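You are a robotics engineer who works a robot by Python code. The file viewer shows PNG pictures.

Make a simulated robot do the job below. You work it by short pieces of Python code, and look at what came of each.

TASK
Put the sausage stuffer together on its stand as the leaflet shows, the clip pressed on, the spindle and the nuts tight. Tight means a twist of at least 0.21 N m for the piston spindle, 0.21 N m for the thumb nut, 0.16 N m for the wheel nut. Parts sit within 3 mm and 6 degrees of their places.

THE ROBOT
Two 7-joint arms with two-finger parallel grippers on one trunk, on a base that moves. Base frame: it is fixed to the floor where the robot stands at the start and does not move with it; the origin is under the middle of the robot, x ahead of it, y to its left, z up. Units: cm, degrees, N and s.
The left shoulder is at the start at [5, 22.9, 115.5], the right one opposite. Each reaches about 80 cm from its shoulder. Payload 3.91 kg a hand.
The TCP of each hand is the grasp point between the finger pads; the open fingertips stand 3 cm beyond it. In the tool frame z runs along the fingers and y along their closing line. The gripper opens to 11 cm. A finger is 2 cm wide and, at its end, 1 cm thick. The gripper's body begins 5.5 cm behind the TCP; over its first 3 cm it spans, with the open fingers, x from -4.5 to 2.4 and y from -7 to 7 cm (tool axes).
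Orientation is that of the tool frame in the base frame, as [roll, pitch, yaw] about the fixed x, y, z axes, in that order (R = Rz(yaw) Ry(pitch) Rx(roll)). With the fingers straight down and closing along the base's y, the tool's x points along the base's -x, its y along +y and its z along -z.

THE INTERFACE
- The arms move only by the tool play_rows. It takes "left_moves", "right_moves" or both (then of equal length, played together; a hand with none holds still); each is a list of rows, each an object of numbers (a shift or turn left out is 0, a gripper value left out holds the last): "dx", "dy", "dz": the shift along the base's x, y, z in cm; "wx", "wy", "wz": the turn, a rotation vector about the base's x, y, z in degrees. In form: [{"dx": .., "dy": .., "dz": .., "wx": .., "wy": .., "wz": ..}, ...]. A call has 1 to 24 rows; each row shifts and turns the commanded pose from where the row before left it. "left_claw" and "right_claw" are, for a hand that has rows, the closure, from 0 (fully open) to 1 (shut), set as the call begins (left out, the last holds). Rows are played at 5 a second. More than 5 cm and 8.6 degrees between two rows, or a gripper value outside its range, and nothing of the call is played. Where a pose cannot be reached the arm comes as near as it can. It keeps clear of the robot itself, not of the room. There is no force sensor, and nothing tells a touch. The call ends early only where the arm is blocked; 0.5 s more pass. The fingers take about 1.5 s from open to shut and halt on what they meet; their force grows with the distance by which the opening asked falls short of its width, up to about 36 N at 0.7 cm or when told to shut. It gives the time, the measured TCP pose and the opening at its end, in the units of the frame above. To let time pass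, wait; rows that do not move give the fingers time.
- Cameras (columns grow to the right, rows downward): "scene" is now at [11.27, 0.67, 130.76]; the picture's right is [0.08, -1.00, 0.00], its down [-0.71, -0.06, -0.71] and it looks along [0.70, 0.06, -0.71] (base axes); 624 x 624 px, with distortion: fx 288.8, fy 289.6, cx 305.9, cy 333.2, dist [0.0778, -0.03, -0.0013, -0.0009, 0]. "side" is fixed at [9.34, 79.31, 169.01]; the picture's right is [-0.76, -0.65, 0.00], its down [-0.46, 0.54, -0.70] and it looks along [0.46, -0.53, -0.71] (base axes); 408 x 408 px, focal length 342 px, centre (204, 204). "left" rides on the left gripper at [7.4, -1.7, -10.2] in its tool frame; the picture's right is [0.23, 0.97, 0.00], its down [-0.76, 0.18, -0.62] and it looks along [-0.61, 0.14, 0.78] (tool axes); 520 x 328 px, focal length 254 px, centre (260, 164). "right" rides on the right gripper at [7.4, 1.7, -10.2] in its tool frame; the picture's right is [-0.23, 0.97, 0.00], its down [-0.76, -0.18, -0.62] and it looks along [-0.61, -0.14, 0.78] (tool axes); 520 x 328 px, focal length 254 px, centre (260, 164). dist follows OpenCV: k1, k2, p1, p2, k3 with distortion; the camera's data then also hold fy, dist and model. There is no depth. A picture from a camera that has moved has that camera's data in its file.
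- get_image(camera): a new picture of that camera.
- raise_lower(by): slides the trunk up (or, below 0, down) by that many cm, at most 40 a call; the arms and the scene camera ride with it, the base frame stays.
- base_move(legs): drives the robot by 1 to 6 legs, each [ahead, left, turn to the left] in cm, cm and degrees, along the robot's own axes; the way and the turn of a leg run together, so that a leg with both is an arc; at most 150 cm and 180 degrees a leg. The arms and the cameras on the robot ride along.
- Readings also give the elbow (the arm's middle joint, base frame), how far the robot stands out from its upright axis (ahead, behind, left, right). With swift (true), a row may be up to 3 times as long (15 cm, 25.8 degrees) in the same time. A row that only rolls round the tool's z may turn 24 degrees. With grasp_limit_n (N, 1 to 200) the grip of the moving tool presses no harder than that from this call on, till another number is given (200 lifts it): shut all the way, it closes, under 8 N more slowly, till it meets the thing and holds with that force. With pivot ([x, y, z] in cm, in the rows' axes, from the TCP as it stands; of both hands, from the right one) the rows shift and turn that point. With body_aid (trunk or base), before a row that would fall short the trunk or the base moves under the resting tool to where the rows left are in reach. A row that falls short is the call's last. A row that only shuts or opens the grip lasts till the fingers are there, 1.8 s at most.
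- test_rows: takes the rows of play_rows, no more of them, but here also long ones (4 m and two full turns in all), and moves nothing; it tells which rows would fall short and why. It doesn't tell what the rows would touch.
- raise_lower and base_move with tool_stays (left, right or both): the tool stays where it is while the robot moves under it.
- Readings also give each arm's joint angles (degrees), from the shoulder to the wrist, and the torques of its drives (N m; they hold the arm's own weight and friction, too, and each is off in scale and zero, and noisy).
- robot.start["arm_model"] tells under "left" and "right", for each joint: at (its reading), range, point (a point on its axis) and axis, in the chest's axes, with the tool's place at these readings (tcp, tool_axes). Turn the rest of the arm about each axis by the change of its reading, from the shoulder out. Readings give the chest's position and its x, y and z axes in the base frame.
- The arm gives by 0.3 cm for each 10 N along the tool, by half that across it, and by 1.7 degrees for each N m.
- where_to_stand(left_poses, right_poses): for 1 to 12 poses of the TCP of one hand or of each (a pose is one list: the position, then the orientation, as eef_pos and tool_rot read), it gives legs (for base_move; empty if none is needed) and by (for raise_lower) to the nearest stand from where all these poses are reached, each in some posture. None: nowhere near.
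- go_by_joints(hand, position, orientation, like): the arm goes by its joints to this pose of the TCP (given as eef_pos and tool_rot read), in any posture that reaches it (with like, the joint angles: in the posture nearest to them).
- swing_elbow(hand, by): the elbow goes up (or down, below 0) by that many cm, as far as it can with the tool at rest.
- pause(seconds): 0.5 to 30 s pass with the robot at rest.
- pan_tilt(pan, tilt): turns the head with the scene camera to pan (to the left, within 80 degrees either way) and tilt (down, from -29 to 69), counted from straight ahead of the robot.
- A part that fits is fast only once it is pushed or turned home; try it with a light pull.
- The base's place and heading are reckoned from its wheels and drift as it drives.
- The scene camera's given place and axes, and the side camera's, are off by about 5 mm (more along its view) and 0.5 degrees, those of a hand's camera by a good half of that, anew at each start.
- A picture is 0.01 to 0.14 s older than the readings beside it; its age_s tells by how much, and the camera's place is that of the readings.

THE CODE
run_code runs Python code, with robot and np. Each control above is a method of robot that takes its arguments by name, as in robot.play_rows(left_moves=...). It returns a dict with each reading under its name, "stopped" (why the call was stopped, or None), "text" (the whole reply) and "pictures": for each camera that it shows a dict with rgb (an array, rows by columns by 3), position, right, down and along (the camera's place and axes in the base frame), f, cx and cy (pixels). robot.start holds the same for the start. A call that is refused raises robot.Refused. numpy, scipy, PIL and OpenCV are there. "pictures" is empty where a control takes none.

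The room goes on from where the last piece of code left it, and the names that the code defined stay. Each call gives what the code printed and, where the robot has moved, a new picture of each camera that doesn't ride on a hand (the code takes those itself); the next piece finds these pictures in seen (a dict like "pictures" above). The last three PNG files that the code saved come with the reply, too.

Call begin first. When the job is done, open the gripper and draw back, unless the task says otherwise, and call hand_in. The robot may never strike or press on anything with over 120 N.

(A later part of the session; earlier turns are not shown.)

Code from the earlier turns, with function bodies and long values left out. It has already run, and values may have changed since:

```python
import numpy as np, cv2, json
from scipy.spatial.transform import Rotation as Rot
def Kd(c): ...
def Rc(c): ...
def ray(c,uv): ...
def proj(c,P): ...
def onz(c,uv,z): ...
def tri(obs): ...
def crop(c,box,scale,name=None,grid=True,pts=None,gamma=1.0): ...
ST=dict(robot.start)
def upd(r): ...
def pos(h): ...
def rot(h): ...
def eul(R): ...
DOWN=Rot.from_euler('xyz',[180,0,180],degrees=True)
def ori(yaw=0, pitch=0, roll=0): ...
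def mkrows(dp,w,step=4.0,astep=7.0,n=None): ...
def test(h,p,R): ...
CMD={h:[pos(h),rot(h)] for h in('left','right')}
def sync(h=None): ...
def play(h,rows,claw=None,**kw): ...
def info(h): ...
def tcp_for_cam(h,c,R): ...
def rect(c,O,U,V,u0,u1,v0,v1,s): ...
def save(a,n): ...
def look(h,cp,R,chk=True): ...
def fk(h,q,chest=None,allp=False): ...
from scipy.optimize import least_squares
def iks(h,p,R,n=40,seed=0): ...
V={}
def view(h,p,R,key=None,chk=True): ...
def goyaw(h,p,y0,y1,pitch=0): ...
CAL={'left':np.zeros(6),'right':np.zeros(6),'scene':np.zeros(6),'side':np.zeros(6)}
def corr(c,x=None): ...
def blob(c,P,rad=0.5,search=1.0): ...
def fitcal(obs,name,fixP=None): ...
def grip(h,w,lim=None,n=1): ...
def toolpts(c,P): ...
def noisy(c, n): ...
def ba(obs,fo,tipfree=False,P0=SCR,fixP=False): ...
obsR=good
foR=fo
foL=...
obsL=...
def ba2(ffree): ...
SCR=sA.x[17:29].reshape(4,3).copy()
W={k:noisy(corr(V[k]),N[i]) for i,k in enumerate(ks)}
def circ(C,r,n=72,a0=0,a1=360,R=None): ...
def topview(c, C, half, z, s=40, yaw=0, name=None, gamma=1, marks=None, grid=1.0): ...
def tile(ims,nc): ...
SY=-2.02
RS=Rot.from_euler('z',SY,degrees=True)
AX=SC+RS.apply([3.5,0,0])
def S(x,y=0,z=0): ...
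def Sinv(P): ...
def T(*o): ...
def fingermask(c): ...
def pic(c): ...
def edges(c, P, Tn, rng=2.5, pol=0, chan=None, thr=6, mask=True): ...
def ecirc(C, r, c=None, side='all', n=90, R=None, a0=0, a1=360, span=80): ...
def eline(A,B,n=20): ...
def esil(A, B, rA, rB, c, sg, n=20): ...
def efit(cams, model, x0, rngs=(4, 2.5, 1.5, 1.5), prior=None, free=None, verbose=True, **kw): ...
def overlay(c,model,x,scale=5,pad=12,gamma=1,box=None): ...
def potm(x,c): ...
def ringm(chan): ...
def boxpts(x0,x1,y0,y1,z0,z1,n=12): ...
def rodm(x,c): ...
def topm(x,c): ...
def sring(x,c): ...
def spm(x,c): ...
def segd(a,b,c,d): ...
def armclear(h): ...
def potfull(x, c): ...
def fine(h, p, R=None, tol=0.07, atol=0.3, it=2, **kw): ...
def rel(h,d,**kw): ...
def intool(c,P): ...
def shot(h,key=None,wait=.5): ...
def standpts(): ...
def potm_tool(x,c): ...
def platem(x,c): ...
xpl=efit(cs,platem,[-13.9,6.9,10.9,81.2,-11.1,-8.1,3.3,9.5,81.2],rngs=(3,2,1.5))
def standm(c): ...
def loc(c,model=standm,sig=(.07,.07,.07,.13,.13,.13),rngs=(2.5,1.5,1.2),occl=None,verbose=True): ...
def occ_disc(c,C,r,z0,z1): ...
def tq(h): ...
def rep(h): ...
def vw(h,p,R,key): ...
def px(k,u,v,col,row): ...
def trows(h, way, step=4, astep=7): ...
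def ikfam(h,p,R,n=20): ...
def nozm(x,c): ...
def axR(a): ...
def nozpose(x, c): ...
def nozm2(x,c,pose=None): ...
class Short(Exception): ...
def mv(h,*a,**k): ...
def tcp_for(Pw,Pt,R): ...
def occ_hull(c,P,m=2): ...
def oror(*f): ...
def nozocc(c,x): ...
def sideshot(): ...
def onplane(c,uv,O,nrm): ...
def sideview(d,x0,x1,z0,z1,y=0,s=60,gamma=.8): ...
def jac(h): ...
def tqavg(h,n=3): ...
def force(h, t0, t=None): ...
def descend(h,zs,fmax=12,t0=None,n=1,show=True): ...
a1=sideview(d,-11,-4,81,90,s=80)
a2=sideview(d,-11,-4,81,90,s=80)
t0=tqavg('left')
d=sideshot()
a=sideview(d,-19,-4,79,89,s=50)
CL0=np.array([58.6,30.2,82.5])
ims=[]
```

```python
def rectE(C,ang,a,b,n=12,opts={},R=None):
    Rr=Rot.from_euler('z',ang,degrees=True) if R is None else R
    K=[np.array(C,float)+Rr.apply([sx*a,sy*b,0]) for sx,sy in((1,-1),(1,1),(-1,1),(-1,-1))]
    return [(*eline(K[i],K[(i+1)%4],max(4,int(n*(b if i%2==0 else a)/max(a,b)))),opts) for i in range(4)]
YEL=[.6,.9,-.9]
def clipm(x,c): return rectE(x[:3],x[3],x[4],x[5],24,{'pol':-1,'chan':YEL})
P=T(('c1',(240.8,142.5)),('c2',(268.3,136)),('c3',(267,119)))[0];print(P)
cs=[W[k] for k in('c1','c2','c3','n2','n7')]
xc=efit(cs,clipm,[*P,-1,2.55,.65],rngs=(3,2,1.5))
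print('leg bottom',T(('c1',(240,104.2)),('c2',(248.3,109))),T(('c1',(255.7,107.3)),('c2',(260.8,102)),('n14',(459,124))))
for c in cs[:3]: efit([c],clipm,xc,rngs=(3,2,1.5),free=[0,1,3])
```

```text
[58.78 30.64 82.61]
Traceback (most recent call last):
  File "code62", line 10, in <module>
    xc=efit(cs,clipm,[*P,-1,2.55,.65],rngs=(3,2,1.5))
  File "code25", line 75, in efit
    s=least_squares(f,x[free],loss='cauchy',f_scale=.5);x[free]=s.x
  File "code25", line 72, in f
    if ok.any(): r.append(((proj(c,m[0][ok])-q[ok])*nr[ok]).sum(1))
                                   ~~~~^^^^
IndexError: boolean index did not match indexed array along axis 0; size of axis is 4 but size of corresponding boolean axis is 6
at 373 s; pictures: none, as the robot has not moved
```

```python
def rectE(C,ang,a,b,n=(8,24),opts={},R=None):
    Rr=Rot.from_euler('z',ang,degrees=True) if R is None else R
    K=[np.array(C,float)+Rr.apply([sx*a,sy*b,0]) for sx,sy in((1,-1),(1,1),(-1,1),(-1,-1))]
    return [(*eline(K[i],K[(i+1)%4],n[i%2]),opts) for i in range(4)]
def clipm(x,c): return rectE(x[:3],x[3],x[4],x[5],opts={'pol':-1,'chan':YEL})
xc=efit(cs,clipm,[*P,-1,2.55,.65],rngs=(3,2,1.5))
print('leg bottom',T(('c1',(240,104.2)),('c2',(248.3,109))),T(('c1',(255.7,107.3)),('c2',(260.8,102)),('n14',(459,124))))
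for c in cs[:3]: efit([c],clipm,xc,rngs=(3,2,1.5),free=[0,1,3])
```

```text
fit [58.921, 30.634, 82.562, -0.095, 2.635, 0.717] n 305 med 0.27
leg bottom (array([56.37, 29.96, 80.52]), [0.0, 0.0]) (array([56.18, 31.38, 80.82]), [1.1, 0.9, 1.2])
fit [58.95, 30.603, 82.562, -0.087, 2.635, 0.717] n 64 med 0.11
fit [58.931, 30.635, 82.562, -0.108, 2.635, 0.717] n 64 med 0.09
fit [58.845, 30.625, 82.562, -0.24, 2.635, 0.717] n 64 med 0.13
at 373 s; pictures: none, as the robot has not moved
```

```python
def goto_rel(h,c,Pw,Pt=(0,0,0),keepz=False,**kw):
    # shift so that tool point Pt comes to Pw as seen in picture c
    d=np.array(Pw)-toolpts(c,np.array(Pt,float))
    if keepz: d[2]=0
    rel(h,d,**kw);return d
Rc_=ori(-90.1)
grip('left',7)
mv('left',[58.92,30.62,87],Rc_,step=2);c=shot('left')
x=efit([c],clipm,xc,rngs=(4,2,1.5),free=[0,1,3])
print(goto_rel('left',c,[x[0],x[1],84.3],step=1));c=shot('left')
x=efit([c],clipm,xc,rngs=(4,2,1.5),free=[0,1,2,3]);print(intool(c,x[:3]))
print(grip('left',0,lim=25,n=2))
rel('left',[0,0,4],step=1.5);c=shot('left')
def clipt(x,c): return rectE(toolpts(c,x[:3]),0,2.635,.717,opts={'pol':-1,'chan':YEL},R=c['R']*DOWN.inv()*Rot.from_euler('z',90+x[3],degrees=True))[1::2]
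xct=efit([c],clipt,[0,0,1.75,0],rngs=(4,2,1.5),free=[0,3])
save(overlay(c,clipt,xct,6,pad=40),'a.png')
```

```text
fit [58.754, 30.647, 82.562, -0.135, 2.635, 0.717] n 64 med 0.14
[-0.45 -0.02 -2.83]
fit [58.701, 30.618, 82.456, -0.256, 2.635, 0.717] n 64 med 0.08
[-0.09 -0.15  1.99]
5.12
fit [-0.018, 0.0, 1.75, -0.319] n 45 med 0.26
at 380 s; pictures: scene, side, a.png
```

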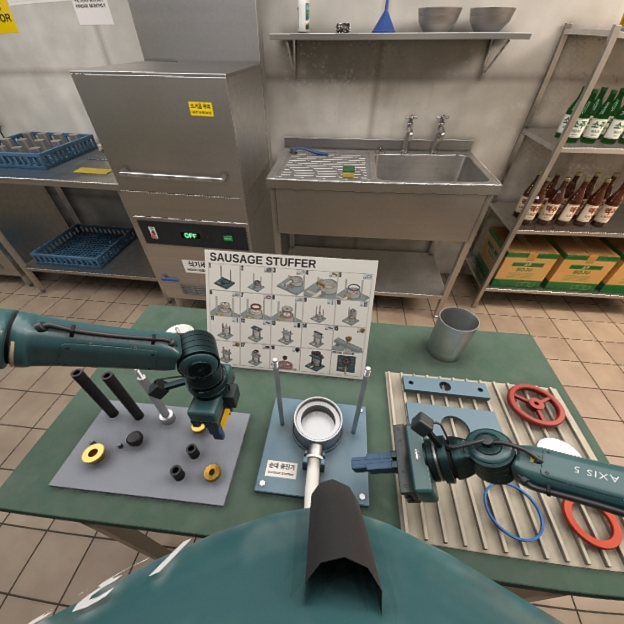

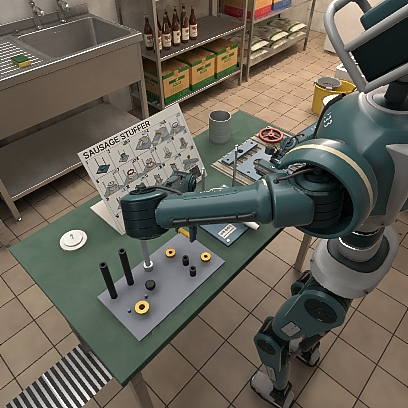

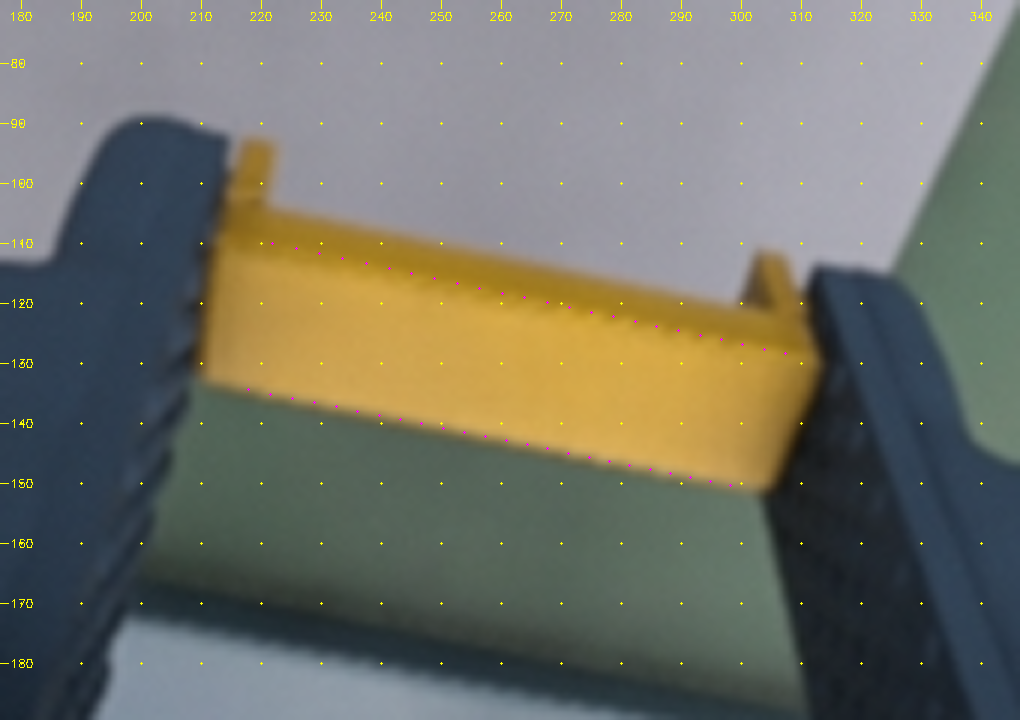

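```python
mv('left',[55,31,94],ori(-80),step=2);mv('left',[52,26,95],ori(SY),step=2);mv('left',S(-8.9,0,94),ori(SY),step=3)
mv('left',S(-8.9,0,89.3),ori(SY),step=1.5);rep('left')
def clipview():
    d=sideshot();a1=sideview(d,-12,-5,80,90,s=75)
    c=shot('left');dl=loc(c,occl=oror(occ_hull(c,toolpts(c,boxpts(-1,1,-2.7,2.7,1.5,4))),occ_disc(c,AX,5.3,81.5,86)))
    im=rect(dl,S(-9.2,0,0),RS.apply([0,-1,0]),np.array([0,0,1.]),-4,4,80,90,75);im=np.ascontiguousarray((255*(im/255.)**.7).astype(np.uint8))
    for y in range(-3,4):
        for z in range(81,90): cv2.circle(im,((y+4)*75,(90-z)*75),1,(255,0,255),-1)
    save(tile([a1,im],2),'a.png');return d,dl
d,dl=clipview()
```

```text
cmd [-8.9 -0.  89.3] meas [-8.67  0.22 89.28] dR [-0.2   0.01  0.32] w 5.12 tq [11.97 -0.21  5.76  1.95 -0.07  0.03 -0.08]
loc [ 0.06 -0.09  0.01 -0.01  0.01  0.09] n 41 scr 1 tcp [ -9.55 -10.15  88.63]
loc [ 0.03  0.12  0.08 -0.06  0.01 -0.04] n 67 scr 1 tcp [-8.65  0.35 89.39]
at 387 s; pictures: scene, side, a.png
```

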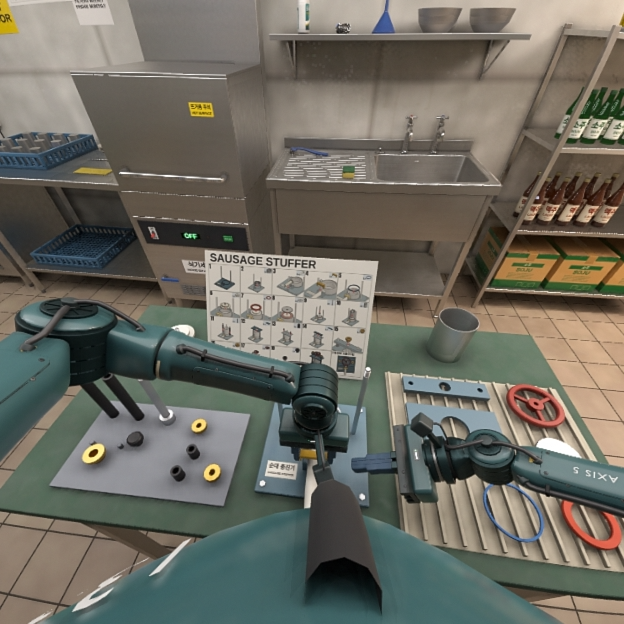

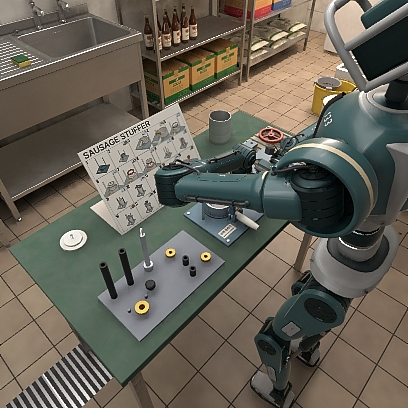

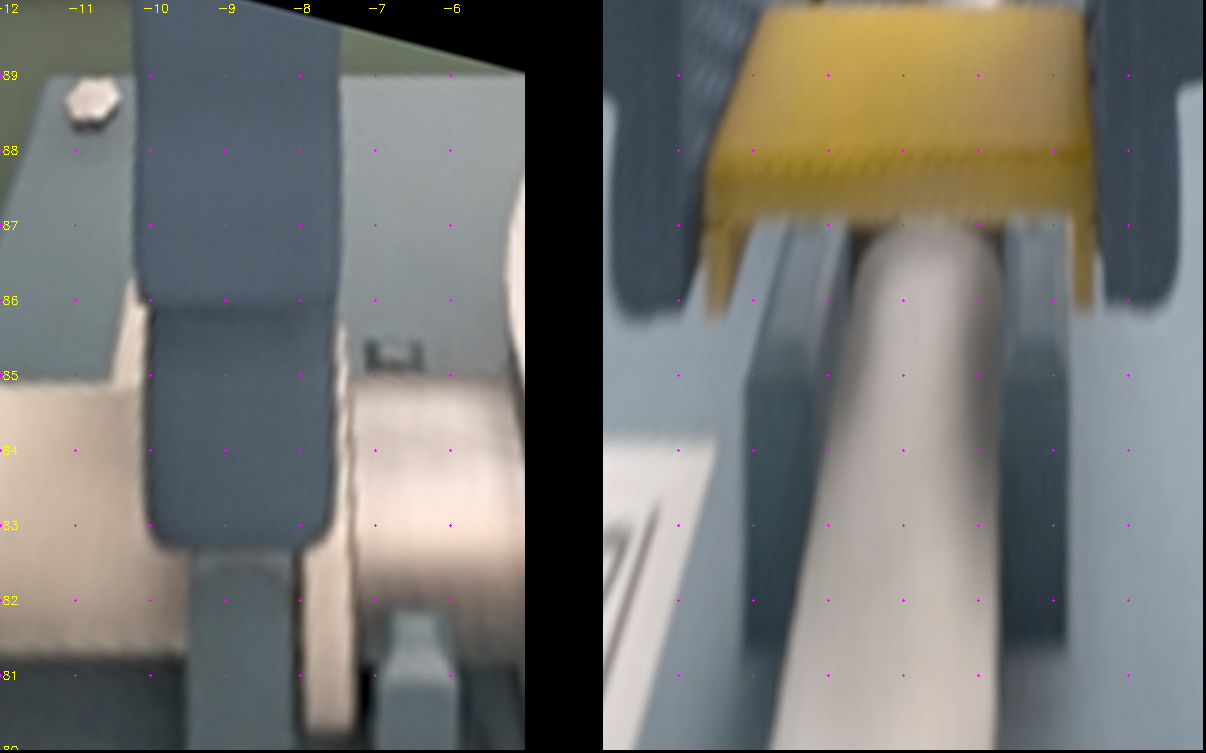

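```python
NOM={}
for h in('left','right'):
    cs_=[c.get('raw',c) for c in list(V.values())+list(W.values()) if c.get('name')==h and 'n' not in c]
    ps=np.array([c['R'].inv().apply(c['position']-c['tcp']) for c in cs_])
    Rs=Rot.concatenate([c['R'].inv()*Rot.from_matrix(Rc(c).T) for c in cs_]);Rm=Rs.mean()
    med=np.median(ps,0);dev=np.linalg.norm(ps-med,axis=1)
    print(h,len(ps),med,ps.std(0),np.sort(dev)[::6],(Rs*Rm.inv()).as_rotvec(degrees=True).std(0))
    ok=dev<.03;NOM[h]=(ps[ok].mean(0),Rs[ok].mean());print(ok.sum(),np.round(NOM[h][0],3).tolist())
c=pic('left');print(c['R'].inv().apply(c['position']-c['tcp']))
```

```text
left 56 [  7.32  -1.7  -10.24] [0.09 0.12 0.08] [0.06 0.1  0.11 0.13 0.14 0.16 0.17 0.19 0.23 0.28] [0.08 0.07 0.06]
code66:9: RuntimeWarning: Mean of empty slice.
  ok=dev<.03;NOM[h]=(ps[ok].mean(0),Rs[ok].mean());print(ok.sum(),np.round(NOM[h][0],3).tolist())
numpy/_core/_methods.py:136: RuntimeWarning: invalid value encountered in divide
  ret = um.true_divide(
Traceback (most recent call last):
  File "code66", line 9, in <module>
    ok=dev<.03;NOM[h]=(ps[ok].mean(0),Rs[ok].mean());print(ok.sum(),np.round(NOM[h][0],3).tolist())
                                      ~~~~~~~~~~~^^
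ValueError: Mean of an empty rotation set is undefined.
at 387 s; pictures: none, as the robot has not moved
```

```python
for h in('left','right'):
    cs_=[c.get('raw',c) for c in list(V.values())+list(W.values()) if c.get('name')==h and 'n' not in c]
    ps=np.array([c['R'].inv().apply(c['position']-c['tcp']) for c in cs_])
    Rs=Rot.concatenate([c['R'].inv()*Rot.from_matrix(Rc(c).T) for c in cs_])
    NOM[h]=(ps.mean(0),Rs.mean());print(h,np.round(ps.mean(0),3).tolist(),ps.std(0))
pm=(NOM['left'][0]*[1,-1,1]+NOM['right'][0])/2
NOM['left']=(pm*[1,-1,1],NOM['left'][1]);NOM['right']=(pm,NOM['right'][1])
def tie(c):
    if c.get('tied') or 'tcp' not in c: return c
    p,Rn=NOM[c['name']];R2_=Rot.from_matrix(Rc(c).T)*Rn.inv();t2=c['position']-R2_.apply(p)
    R=Rot.concatenate([R2_,c['R']]).mean();t=(t2+c['tcp'])/2
    c['tcp'],c['R']=t,R;c['position']=t+R.apply(p);c['right'],c['down'],c['along']=(R*Rn).as_matrix().T;c['tied']=True;c.pop('_m',None)
    return c
for k in V: tie(V[k])
def pic(c):
    p=dict(robot.get_image(camera=c)['pictures'][c]);p['name']=c
    if c in('left','right'): p['tcp']=pos(c);p['R']=rot(c);p['w']=ST[c+'_width'];tie(p)
    return p
def ba3():
    allo=obsR+obsL;ks=sorted(set(o[0] for o in allo));fos=foR+foL
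    def cam(k,x):
        i=0 if V[k]['name']=='right' else 1
        return corr(V[k],x[6*i:6*i+6])
    def f(x):
        P=x[15:27].reshape(-1,3);N=x[27:].reshape(-1,6)
        cs={k:noisy(cam(k,x),N[i]) for i,k in enumerate(ks)}
        a=np.concatenate([(proj(cs[k],P[j])-uv)/.2 for k,j,uv in allo])
        b=np.concatenate([(proj(cam(k,x),toolpts(V[k],np.array(p)*[1+x[12],1,1]+[0,np.sign(p[1])*x[14],x[13]]))-uv)/.4 for k,p,uv in fos])
        return np.r_[a,b,x[0:3]/[.3,.3,.8],x[3:6]/.3,x[6:9]/[.3,.3,.8],x[9:12]/.3,x[12]/.1,x[13]/.03,x[14]/.1,(N/[.05,.05,.05,.08,.08,.08]).ravel()]
    s=least_squares(f,np.r_[CAL['right'],CAL['left'],np.zeros(3),SCR.ravel(),np.zeros(6*len(ks))],loss='soft_l1',f_scale=2)
    print(s.x[:6],s.x[6:12],s.x[12:15],s.cost);P=s.x[15:27].reshape(4,3);print(P,np.linalg.norm(P-np.roll(P,1,0),axis=1))
    print(s.fun[2*len(allo):2*len(allo)+2*len(fos)]*.4);print(s.x[27:].reshape(-1,6).std(0))
    cov=np.linalg.inv(s.jac.T@s.jac);print('sd',np.sqrt(np.diag(cov))[:18])
    return s,ks
print(CAL,SCR);s3,ks=ba3()
```

```text
left [7.308, -1.704, -10.229] [0.09 0.12 0.08]
right [7.36, 1.773, -10.244] [0.08 0.07 0.07]
{'left': array([-0.33,  0.02,  0.95,  0.32, -0.55, -0.07]), 'right': array([-0.08, -0.08,  0.07, -0.09, -0.35,  0.15]), 'scene': array([0., 0., 0., 0., 0., 0.]), 'side': array([0., 0., 0., 0., 0., 0.])} [[49.07 20.94 81.63]
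 [48.4   1.74 81.56]
 [66.56  1.1  81.67]
 [67.24 20.29 81.64]]
[ 0.08 -0.17 -0.01  0.03 -0.06  0.  ] [-0.06  0.09  0.95  0.26 -0.13 -0.17] [-0.05 -0.01  0.13] 44.99831238728865
[[49.1  21.   81.59]
 [48.32  1.77 81.58]
 [66.48  1.04 81.66]
 [67.26 20.24 81.65]] [18.18 19.24 18.18 19.21]
[-0.1  -0.29  0.31 -0.26 -0.01  0.1  -0.05 -0.11  0.03 -0.18  0.06  0.66 -0.07  0.18 -0.03  0.01 -0.58 -0.09 -0.4  -0.13  0.25 -0.06  0.25  0.29
 -0.1  -0.31  0.51  0.13]
[0.04 0.03 0.03 0.03 0.04 0.08]
sd [0.02 0.03 0.06 0.08 0.06 0.07 0.02 0.03 0.06 0.08 0.06 0.07 0.01 0.03 0.02 0.02 0.03 0.07]
at 387 s; pictures: none, as the robot has not moved
```

```python
CAL['right']=s3.x[:6].copy();CAL['left']=s3.x[6:12].copy();SCR=s3.x[15:27].reshape(4,3).copy();N=s3.x[27:].reshape(-1,6)
for k in V: W[k]=corr(V[k])
for i,k in enumerate(ks): W[k]=noisy(corr(V[k]),N[i])
e1=SCR[3]-SCR[0]+SCR[2]-SCR[1];e2=SCR[0]-SCR[1]+SCR[3]-SCR[2]
SY=float((np.degrees(np.arctan2(e1[1],e1[0]))+np.degrees(np.arctan2(e2[1],e2[0]))-90)/2);RS=Rot.from_euler('z',SY,degrees=True);SC=SCR.mean(0)
AX=SC+RS.apply([3.5,0,0]);AX[2]=0;print(SY,AX)
cs=[W[k] for k in ks]
xr=efit(cs,rodm,[*S(0,8)[:2],*S(0,-8)[:2],.47]);print(Sinv([*xr[:2],0]),Sinv([*xr[2:4],0]))
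xt=efit([W[k] for k in['sy3','sy4','sy6','sy7','ly3','ly4','ly6','ly7']],topm,[*xr[:4],103.6,.43],rngs=(3,2,1.5));print(Sinv([*xt[:2],0]),Sinv([*xt[2:4],0]))
xg=efit(cs,sring,[*AX[:2],81.9,5.25],rngs=(2,1.5,1));print(Sinv([*xg[:2],0]))
xpl=efit(cs,platem,xpl,rngs=(2,1.5))
RODS=[S(0,8),S(0,-8)];RSd=ori(SY)
d,dl=clipview();rep('left')
```

```text
-2.3234348124043436 [61.29 10.87  0.  ]
fit [61.596, 18.876, 60.951, 2.872, 0.474] n 1941 med 0.14
[-0.02  8.01  0.  ] [-0.01 -8.01  0.  ]
fit [61.615, 18.892, 60.96, 2.862, 103.75, 0.403] n 112 med 0.21
[0.   8.03 0.  ] [-0.   -8.02  0.  ]
fit [61.313, 10.862, 81.951, 5.241] n 1848 med 0.17
[ 0.03 -0.01  0.  ]
fit [-13.878, 6.894, 10.921, 81.148, -11.138, -8.076, 3.276, 9.531, 81.284] n 2459 med 0.12
loc [ 0.03 -0.01  0.03  0.12  0.06 -0.01] n 55 scr 1 tcp [-9.46 -9.94 88.7 ]
loc [ 0.06 -0.06  0.14 -0.    0.01 -0.01] n 69 scr 1 tcp [-8.52  0.09 89.51]
cmd [-8.87 -0.02 89.3 ] meas [-8.65  0.21 89.31] dR [-0.2   0.01  0.32] w 5.12 tq [12.36 -0.54  5.87  2.11 -0.01 -0.01 -0.02]
at 388 s; pictures: scene, side, a.png
```

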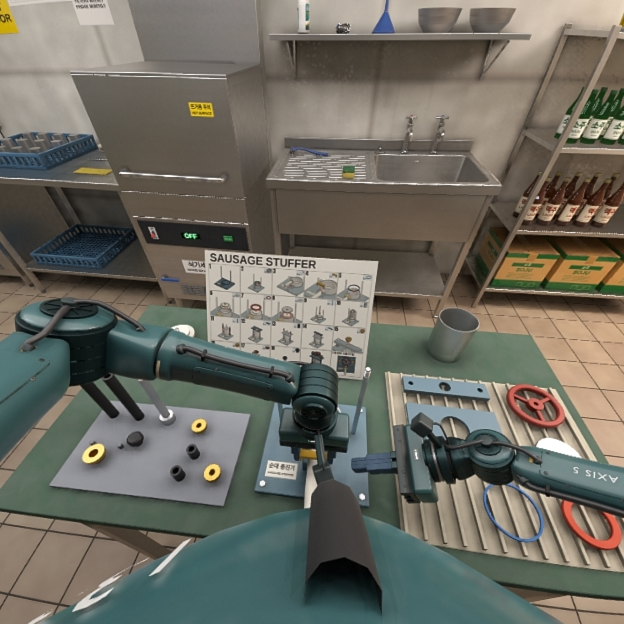

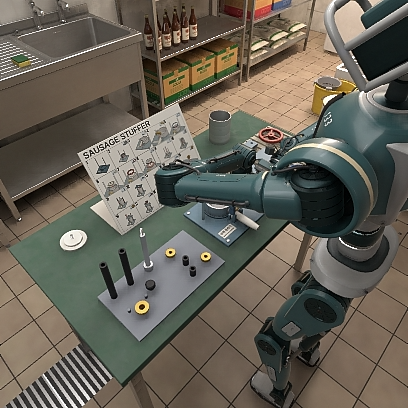

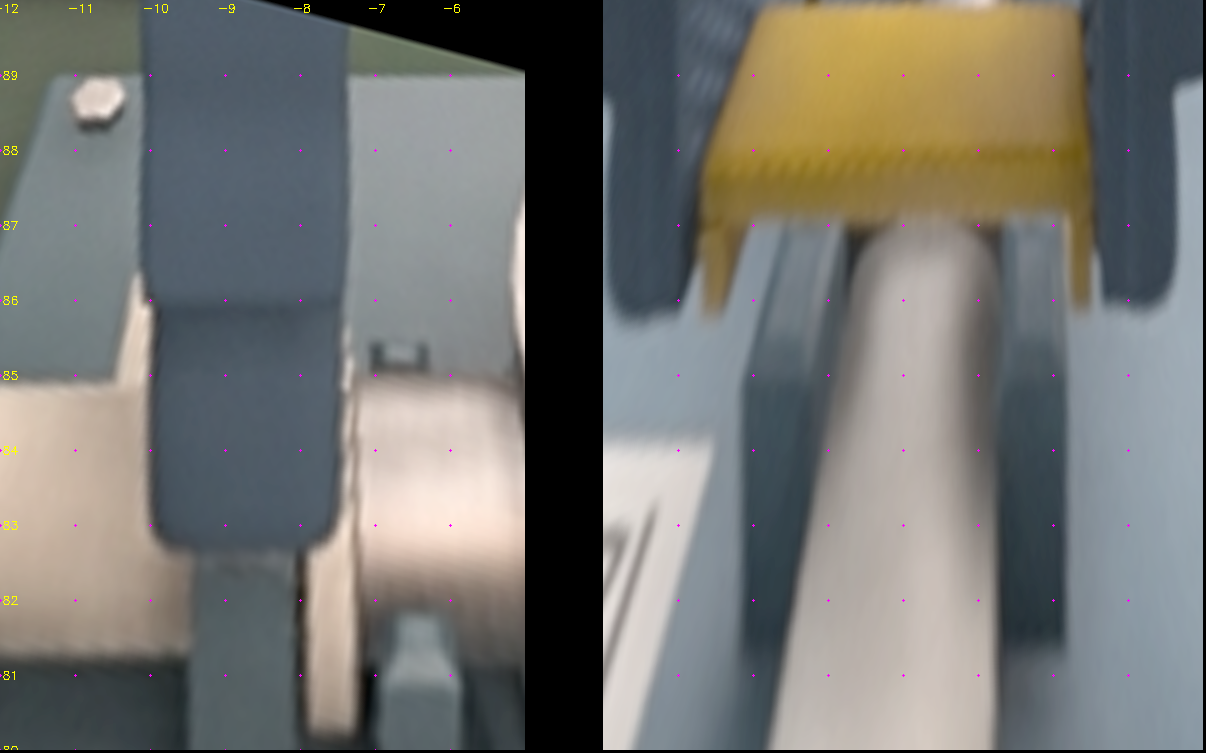

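```python
def clipt(x,c): return rectE(toolpts(c,x[:3]),0,2.6,.68,opts={'pol':-1,'chan':YEL},R=c['R']*DOWN.inv()*Rot.from_euler('z',90+x[3],degrees=True))[1::2]
xct=efit([dl],clipt,[0,0,1.85,0],rngs=(4,2,1.5),free=[0,3]);print(Sinv(toolpts(dl,xct[:3])))
rel('left',[-.1,-.07,-.4]);t0=tqavg('left')
print(descend('left',[-.25]*9,t0=t0,fmax=7))
d,dl=clipview()
```

```text
fit [-0.131, 0.0, 1.85, -0.282] n 37 med 0.2
[-8.39  0.09 87.66]
cmd [-8.97 -0.1  88.65] meas [-8.8   0.06 88.77] F [0.1 0.7 1.7]
cmd [-8.97 -0.1  88.4 ] meas [-8.73 -0.02 88.47] F [0.2 0.5 1.3]
cmd [-8.97 -0.1  88.15] meas [-8.69 -0.07 88.36] F [-0.3  1.5  2.8]
cmd [-8.97 -0.1  87.9 ] meas [-8.75 -0.07 88.2 ] F [-0.2  0.5  1.4]
cmd [-8.97 -0.1  87.65] meas [-8.69 -0.06 87.69] F [0.1 0.8 1.5]
cmd [-8.97 -0.1  87.4 ] meas [-8.66  0.04 87.42] F [-0.1  0.5  0.8]
cmd [-8.97 -0.1  87.15] meas [-8.72 -0.01 87.31] F [-0.3  0.8  2.4]
cmd [-8.97 -0.1  86.9 ] meas [-8.55  0.02 87.42] F [0.7 2.7 8.3]
True
loc [ 0.03 -0.01  0.01  0.08  0.04  0.04] n 54 scr 1 tcp [-9.49 -9.92 88.68]
loc [-0.03 -0.02  0.03  0.03  0.05  0.  ] n 69 scr 1 tcp [-8.56  0.01 87.45]
at 396 s; pictures: scene, side, a.png
```

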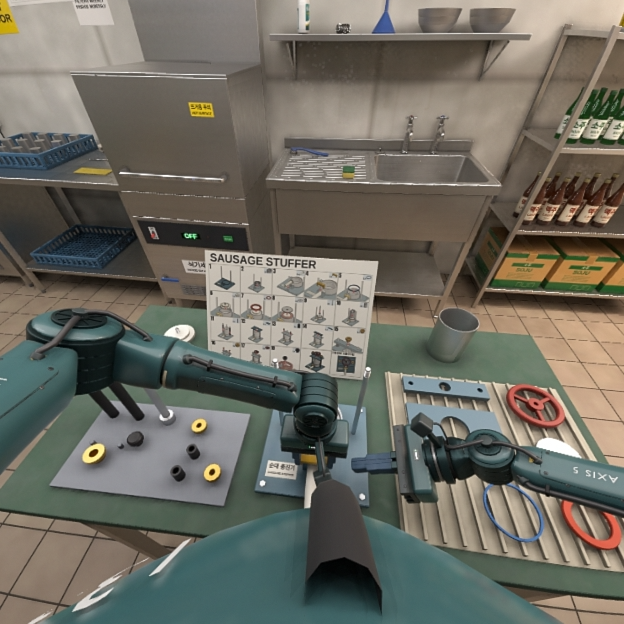

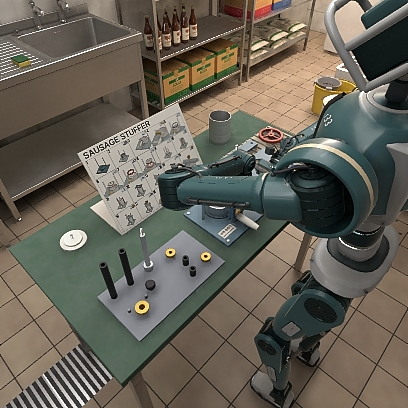

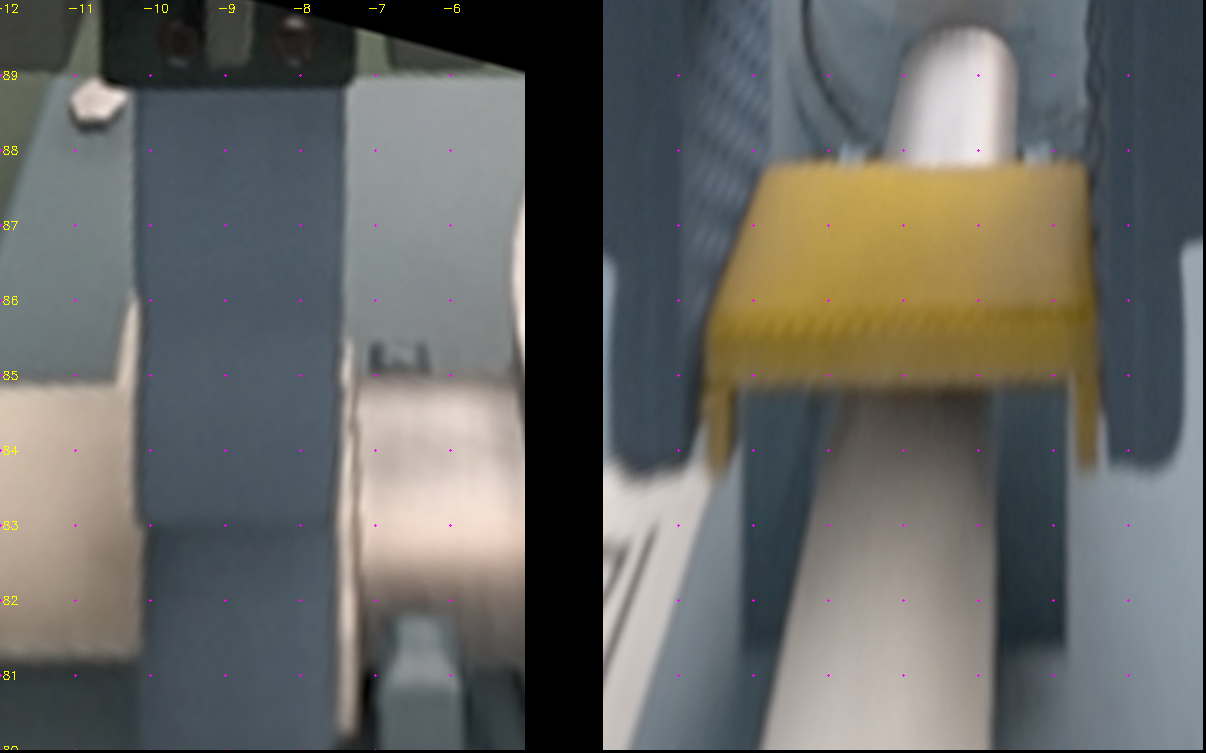

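```python
rel('left',[0,0,.7]);rel('left',[-.22,0,0]);rel('left',[0,0,-.15]);t0=tqavg('left')
print(descend('left',[-.15]*10,t0=t0,fmax=24))
d,dl=clipview();xct=efit([dl],clipt,xct,rngs=(4,2,1.5),free=[0,3]);print(Sinv(toolpts(dl,xct[:3])))
```

```text
cmd [-9.19 -0.11 87.3 ] meas [-8.92 -0.2  87.6 ] F [-0.4 -1.4  0.2]
cmd [-9.19 -0.11 87.15] meas [-9.   -0.15 87.41] F [-0.7 -2.5 -0. ]
cmd [-9.19 -0.11 87.  ] meas [-9.   -0.15 87.4 ] F [-1.1 -1.7  5.1]
cmd [-9.19 -0.11 86.85] meas [-8.99 -0.15 87.4 ] F [-2.7 -1.   6.8]
cmd [-9.19 -0.11 86.7 ] meas [-8.98 -0.16 87.39] F [-1.4 -0.1 12.4]
cmd [-9.19 -0.11 86.55] meas [-8.97 -0.16 87.39] F [-2.4  1.  15.7]
Traceback (most recent call last):
  File "code56", line 19, in descend
    rel(h,[0,0,dz],n=n);F=force(h,t0)
    ~~~^^^^^^^^^^^^^^^^
  File "code30", line 13, in rel
    def rel(h,d,**kw): return mv(h,CMD[h][0]+np.array(d,float),CMD[h][1],quiet=True,**kw)
                              ~~^^^^^^^^^^^^^^^^^^^^^^^^^^^^^^^^^^^^^^^^^^^^^^^^^^^^^^^^^
  File "code50", line 4, in mv
    r=_mv(h,*a,**k)
  File "code49", line 13, in mv
    sync(h); raise Short(f"{h} stopped={r['stopped']} {head} err {e} {ea} q {ST[h+'_joint angles']}")
             ^^^^^^^^^^^^^^^^^^^^^^^^^^^^^^^^^^^^^^^^^^^^^^^^^^^^^^^^^^^^^^^^^^^^^^^^^^^^^^^^^^^^^^^^
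Short: left stopped=None  err [ 0.22 -0.07  0.98] [-0.11 -0.2   0.32] q [69.7, 15.6, -106.7, 100.2, 65.6, -72.8, 89.3]
at 402 s; pictures: scene, side
```

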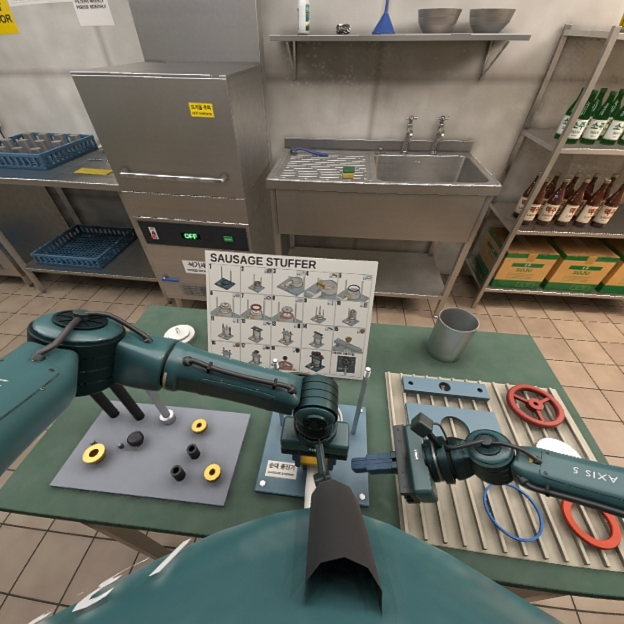

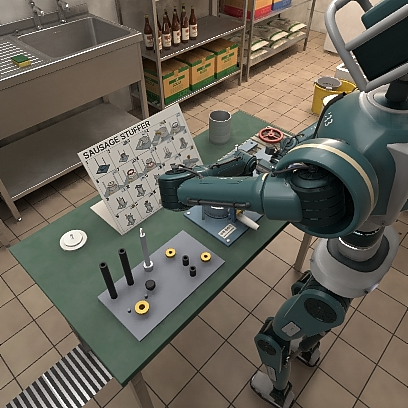

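```python
CMD['left']=[S(-9.19,-.11,86.40),ori(-2.02)]
print(force('left',t0))
def rel(h,d,**kw): return mv(h,CMD[h][0]+np.array(d,float),CMD[h][1],quiet=True,**{'maxerr':3,**kw})
print(descend('left',[-.15]*4,t0=t0,fmax=29))
upd(robot.pause(seconds=1));rep('left')
d,dl=clipview()
z=CMD['left'][0][2]
rel('left',[0,0,87.2-z],n=3);print(force('left',t0));rep('left')
for i in range(4):
    rel('left',[0,0,.12]);print(Sinv(CMD['left'][0]),Sinv(pos('left')),force('left',t0))
    if force('left',t0)[2]<-9: break
```

```text
[-2.55  1.71 18.1 ]
cmd [-9.19 -0.11 86.25] meas [-8.96 -0.17 87.38] F [-3.3  2.8 22.8]
cmd [-9.19 -0.11 86.1 ] meas [-8.95 -0.16 87.38] F [-3.4  3.4 24.6]
cmd [-9.19 -0.11 85.95] meas [-8.89 -0.07 87.37] F [-4.   4.4 27.8]
cmd [-9.19 -0.11 85.8 ] meas [-8.88 -0.07 87.36] F [-4.2  4.9 31.4]
True
cmd [-9.19 -0.11 85.8 ] meas [-8.79 -0.01 87.33] dR [ 0.1  -0.1   0.42] w 5.12 tq [ 4.61 -0.54 -0.06 -1.14 -0.67  1.54 -0.04]
loc [0.04 0.   0.03 0.14 0.13 0.06] n 54 scr 1 tcp [-9.56 -9.9  88.77]
loc [-0.02 -0.03  0.04  0.01  0.07  0.03] n 68 scr 1 tcp [-8.77 -0.09 87.34]
[ 0.17 -3.04 -3.85]
cmd [-9.19 -0.11 87.2 ] meas [-8.74  0.02 87.38] dR [-0.09  0.2   0.32] w 5.12 tq [12.75 -0.56  6.67  2.67  0.07  0.02 -0.06]
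[-9.19 -0.11 87.32] [-8.8  -0.22 87.6 ] [ 0.   -3.39 -2.17]
[-9.19 -0.11 87.44] [-8.79 -0.22 87.62] [ 0.06 -3.86 -2.77]
[-9.19 -0.11 87.56] [-8.75 -0.09 87.76] [ 0.17 -3.61 -2.04]
[-9.19 -0.11 87.68] [-9.02 -0.07 87.73] [ 0.25 -3.59 -2.27]
at 408 s; pictures: scene, side, a.png
```

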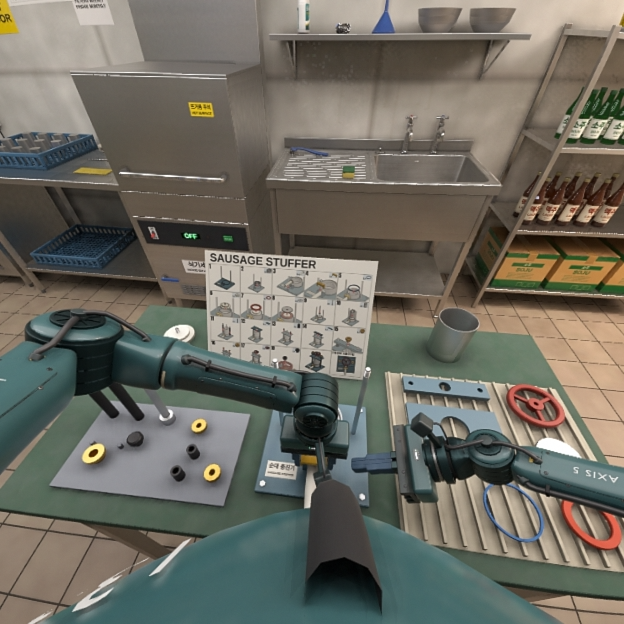

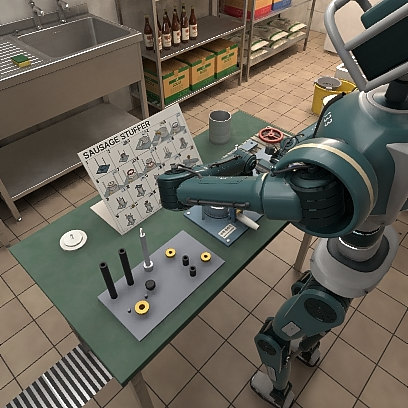

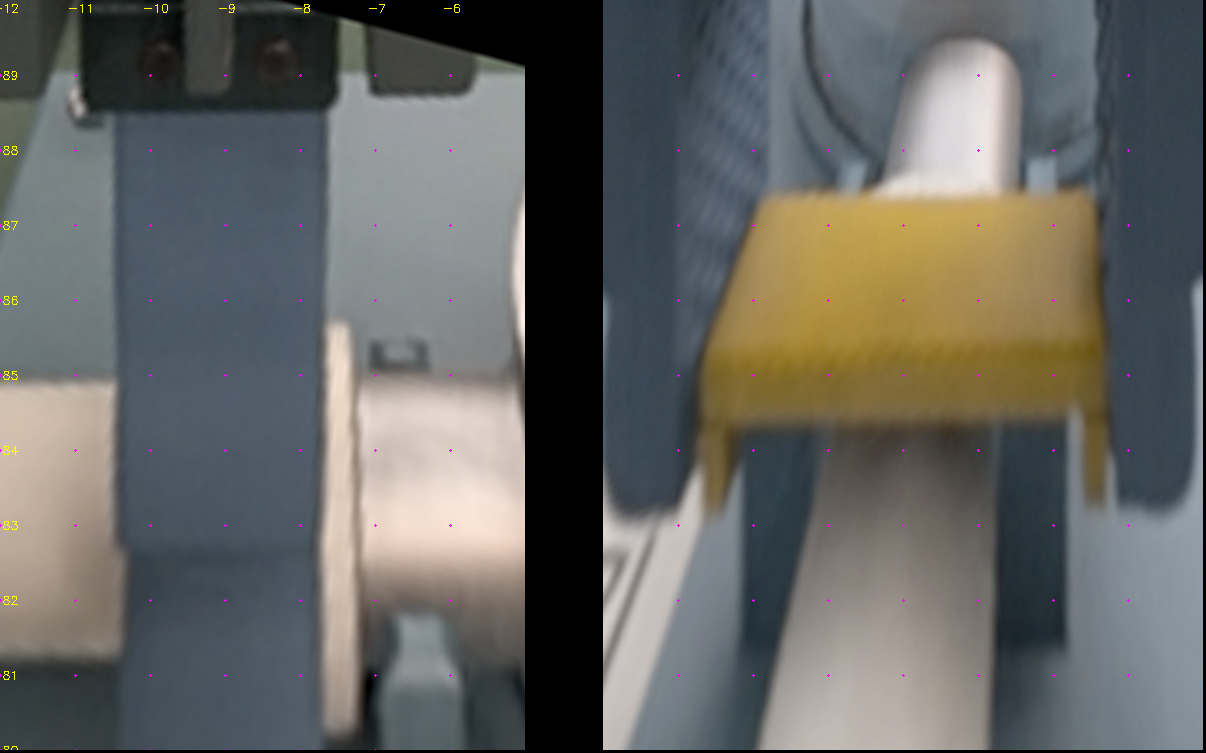

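```python
rel('left',[.05,.05,-.3]);t0=tqavg('left')
print(descend('left',[-.15]*5,t0=t0,fmax=4))
grip('left',7,lim=200);rel('left',[0,0,4],step=1.5);rel('left',[-1.5,0,0])
d=sideshot();a1=sideview(d,-12,-5,80,89,y=-2.6,s=85)
c=shot('left');dl=loc(c,occl=occ_disc(c,AX,5.3,81.5,86));W['c4']=dl;W['c5']=d
x=efit([dl,d],clipm,[*S(-8.6,0,85.5),90+SY,2.62,.69],rngs=(4,2,1.5),free=[0,1,2,3]);print(Sinv(x[:3]),x[3]-90-SY)
u=proj(dl,S(-8.6,0,84));v=proj(d,S(-8.6,0,84))
save(tile([a1,crop(dl,np.r_[u-50,u+50],7.5,gamma=.7)],2),'a.png')
```

```text
cmd [-9.14 -0.06 87.23] meas [-8.89 -0.02 87.31] F [-0.3  0.5  1. ]
cmd [-9.14 -0.06 87.08] meas [-9.01 -0.07 87.36] F [-0.   0.5  2.9]
cmd [-9.14 -0.06 86.93] meas [-9.01 -0.07 87.35] F [-0.5  1.4  6.7]
True
loc [ 0.12 -0.01  0.06  0.19  0.08 -0.12] n 66 scr 1 tcp [-9.45 -9.93 88.7 ]
loc [ 0.04 -0.04  0.09  0.   -0.03  0.02] n 60 scr 1 tcp [-10.35  -0.02  91.1 ]
fit [52.426, 11.272, 85.808, 88.184, 2.62, 0.69] n 128 med 0.32
[-8.87  0.04 85.81] 0.5069499566505584
at 415 s; pictures: scene, side, a.png
```

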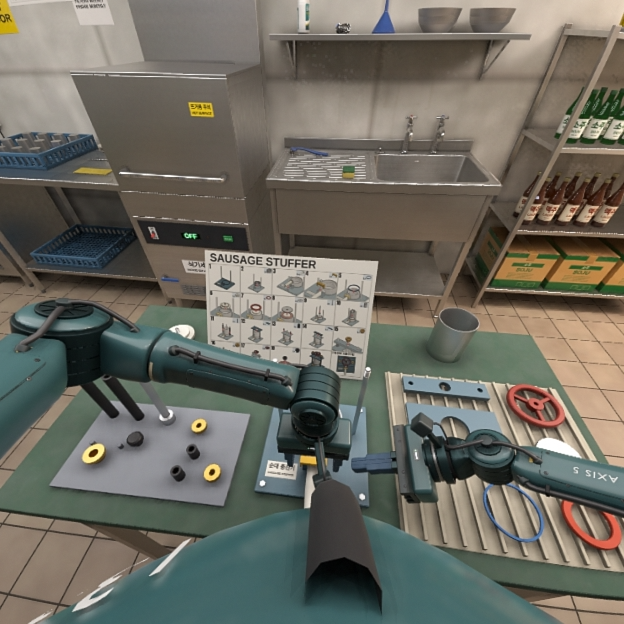

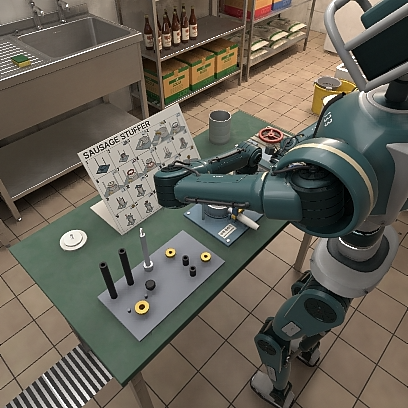

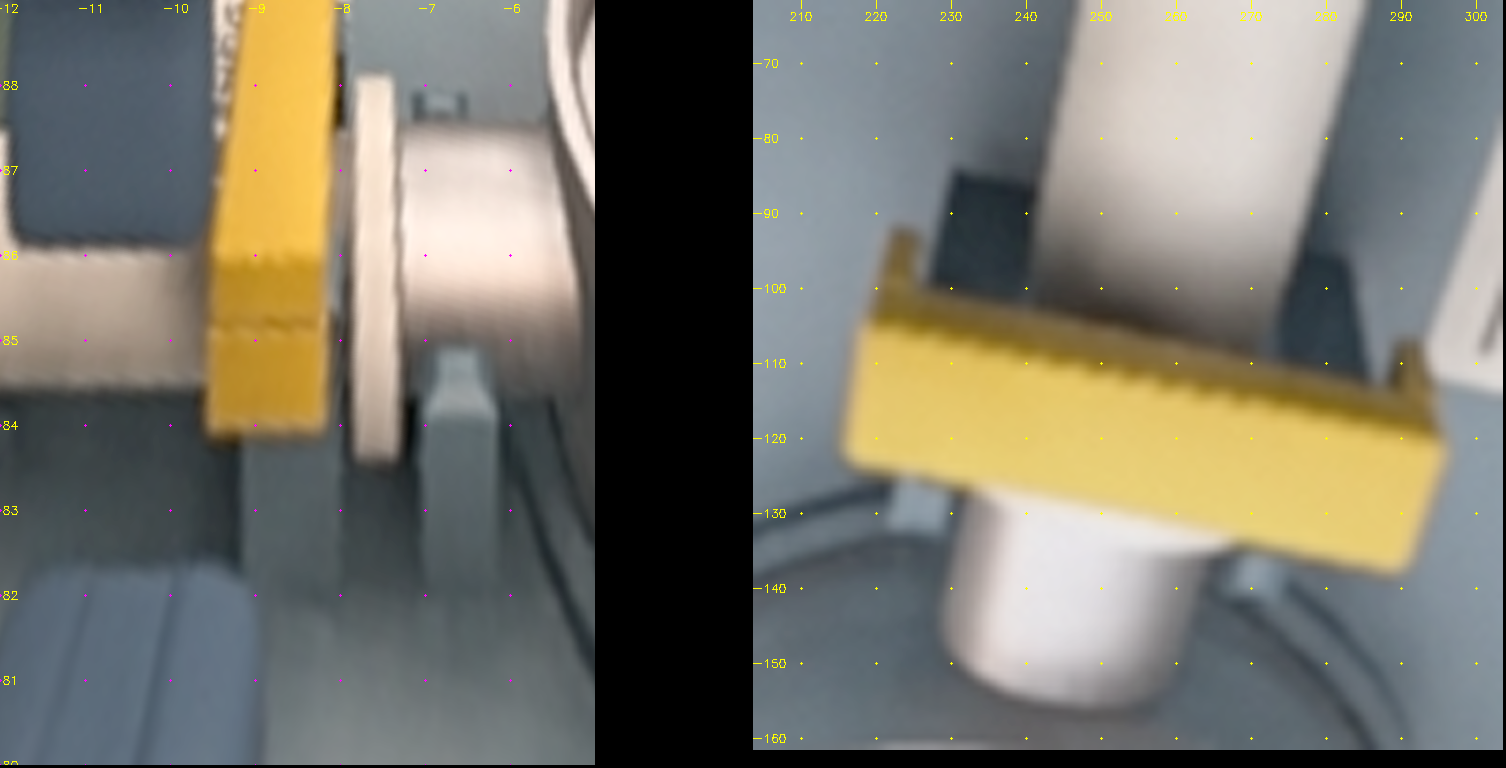

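```python
dd=goto_rel('left',dl,[x[0],x[1],dl['tcp'][2]],step=1);mv('left',None,ori(SY));rel('left',[0,0,87.5-91.1],step=1)
print(grip('left',0,lim=200,n=2));rep('left')
rel('left',[0,0,.3]);rel('left',RS.apply([.28,-.03,0]));rel('left',[0,0,-.1]);t0=tqavg('left')
print(descend('left',[-.15]*14,t0=t0,fmax=30))
upd(robot.pause(seconds=1));rep('left');d,dl=clipview()
z=CMD['left'][0][2]
rel('left',[0,0,87.15-z],n=3);print(force('left',t0));rep('left')
for i in range(5):
    rel('left',[0,0,.12]);print(Sinv(CMD['left'][0]),Sinv(pos('left')),force('left',t0))
    if force('left',t0)[2]<-8: break
```

```text
5.11
cmd [-9.16 -0.06 87.33] meas [-8.97  0.04 87.44] dR [0.01 0.2  0.22] w 5.11 tq [11.92 -0.4   5.71  2.37 -0.02 -0.03 -0.02]
cmd [-8.88 -0.09 87.38] meas [-8.52  0.03 87.45] F [-0.1  0.7  1.1]
cmd [-8.88 -0.09 87.23] meas [-8.56 -0.03 87.44] F [0.7 0.9 2.6]
cmd [-8.88 -0.09 87.08] meas [-8.53  0.   87.46] F [-0.7  4.   7.6]
cmd [-8.88 -0.09 86.93] meas [-8.53  0.   87.46] F [-1.8  5.  12.2]
cmd [-8.88 -0.09 86.78] meas [-8.53  0.   87.46] F [-2.1  6.  15. ]
cmd [-8.88 -0.09 86.63] meas [-8.53  0.   87.46] F [-2.   4.7 18.5]
cmd [-8.88 -0.09 86.48] meas [-8.53  0.   87.46] F [-2.4  7.6 21.5]
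cmd [-8.88 -0.09 86.33] meas [-8.53  0.   87.46] F [-3.1  8.8 26.8]
cmd [-8.88 -0.09 86.18] meas [-8.53  0.   87.46] F [-3.7  9.9 29.5]
cmd [-8.88 -0.09 86.03] meas [-8.53  0.   87.46] F [-1.8 10.  31.1]
True
cmd [-8.88 -0.09 86.03] meas [-8.53 -0.01 87.46] dR [0.11 0.2  0.12] w 5.11 tq [ 4.   -1.79  0.04  0.   -0.39  1.86  0.01]
loc [ 0.07 -0.02  0.01  0.1   0.14  0.02] n 55 scr 1 tcp [-9.55 -9.9  88.77]
loc [-0.03  0.01  0.07  0.03  0.04 -0.02] n 69 scr 1 tcp [-8.5  -0.   87.52]
[1.23 3.33 4.28]
cmd [-8.88 -0.09 87.15] meas [-8.53  0.   87.46] dR [0.01 0.3  0.12] w 5.11 tq [10.11 -1.55  5.34  2.86  0.11  0.58  0.08]
[-8.88 -0.09 87.27] [-8.53  0.   87.46] [ 0.59  1.79 -1.37]
[-8.88 -0.09 87.39] [-8.53  0.   87.46] [ 2.62  1.84 -3.86]
[-8.88 -0.09 87.51] [-8.53  0.   87.46] [ 1.2   1.2  -6.33]
[-8.88 -0.09 87.63] [-8.64 -0.08 87.75] [ 0.47  1.08 -1.18]
[-8.88 -0.09 87.75] [-8.68 -0.07 87.92] [ 0.61  0.12 -1.84]
at 431 s; pictures: scene, side, a.png
```

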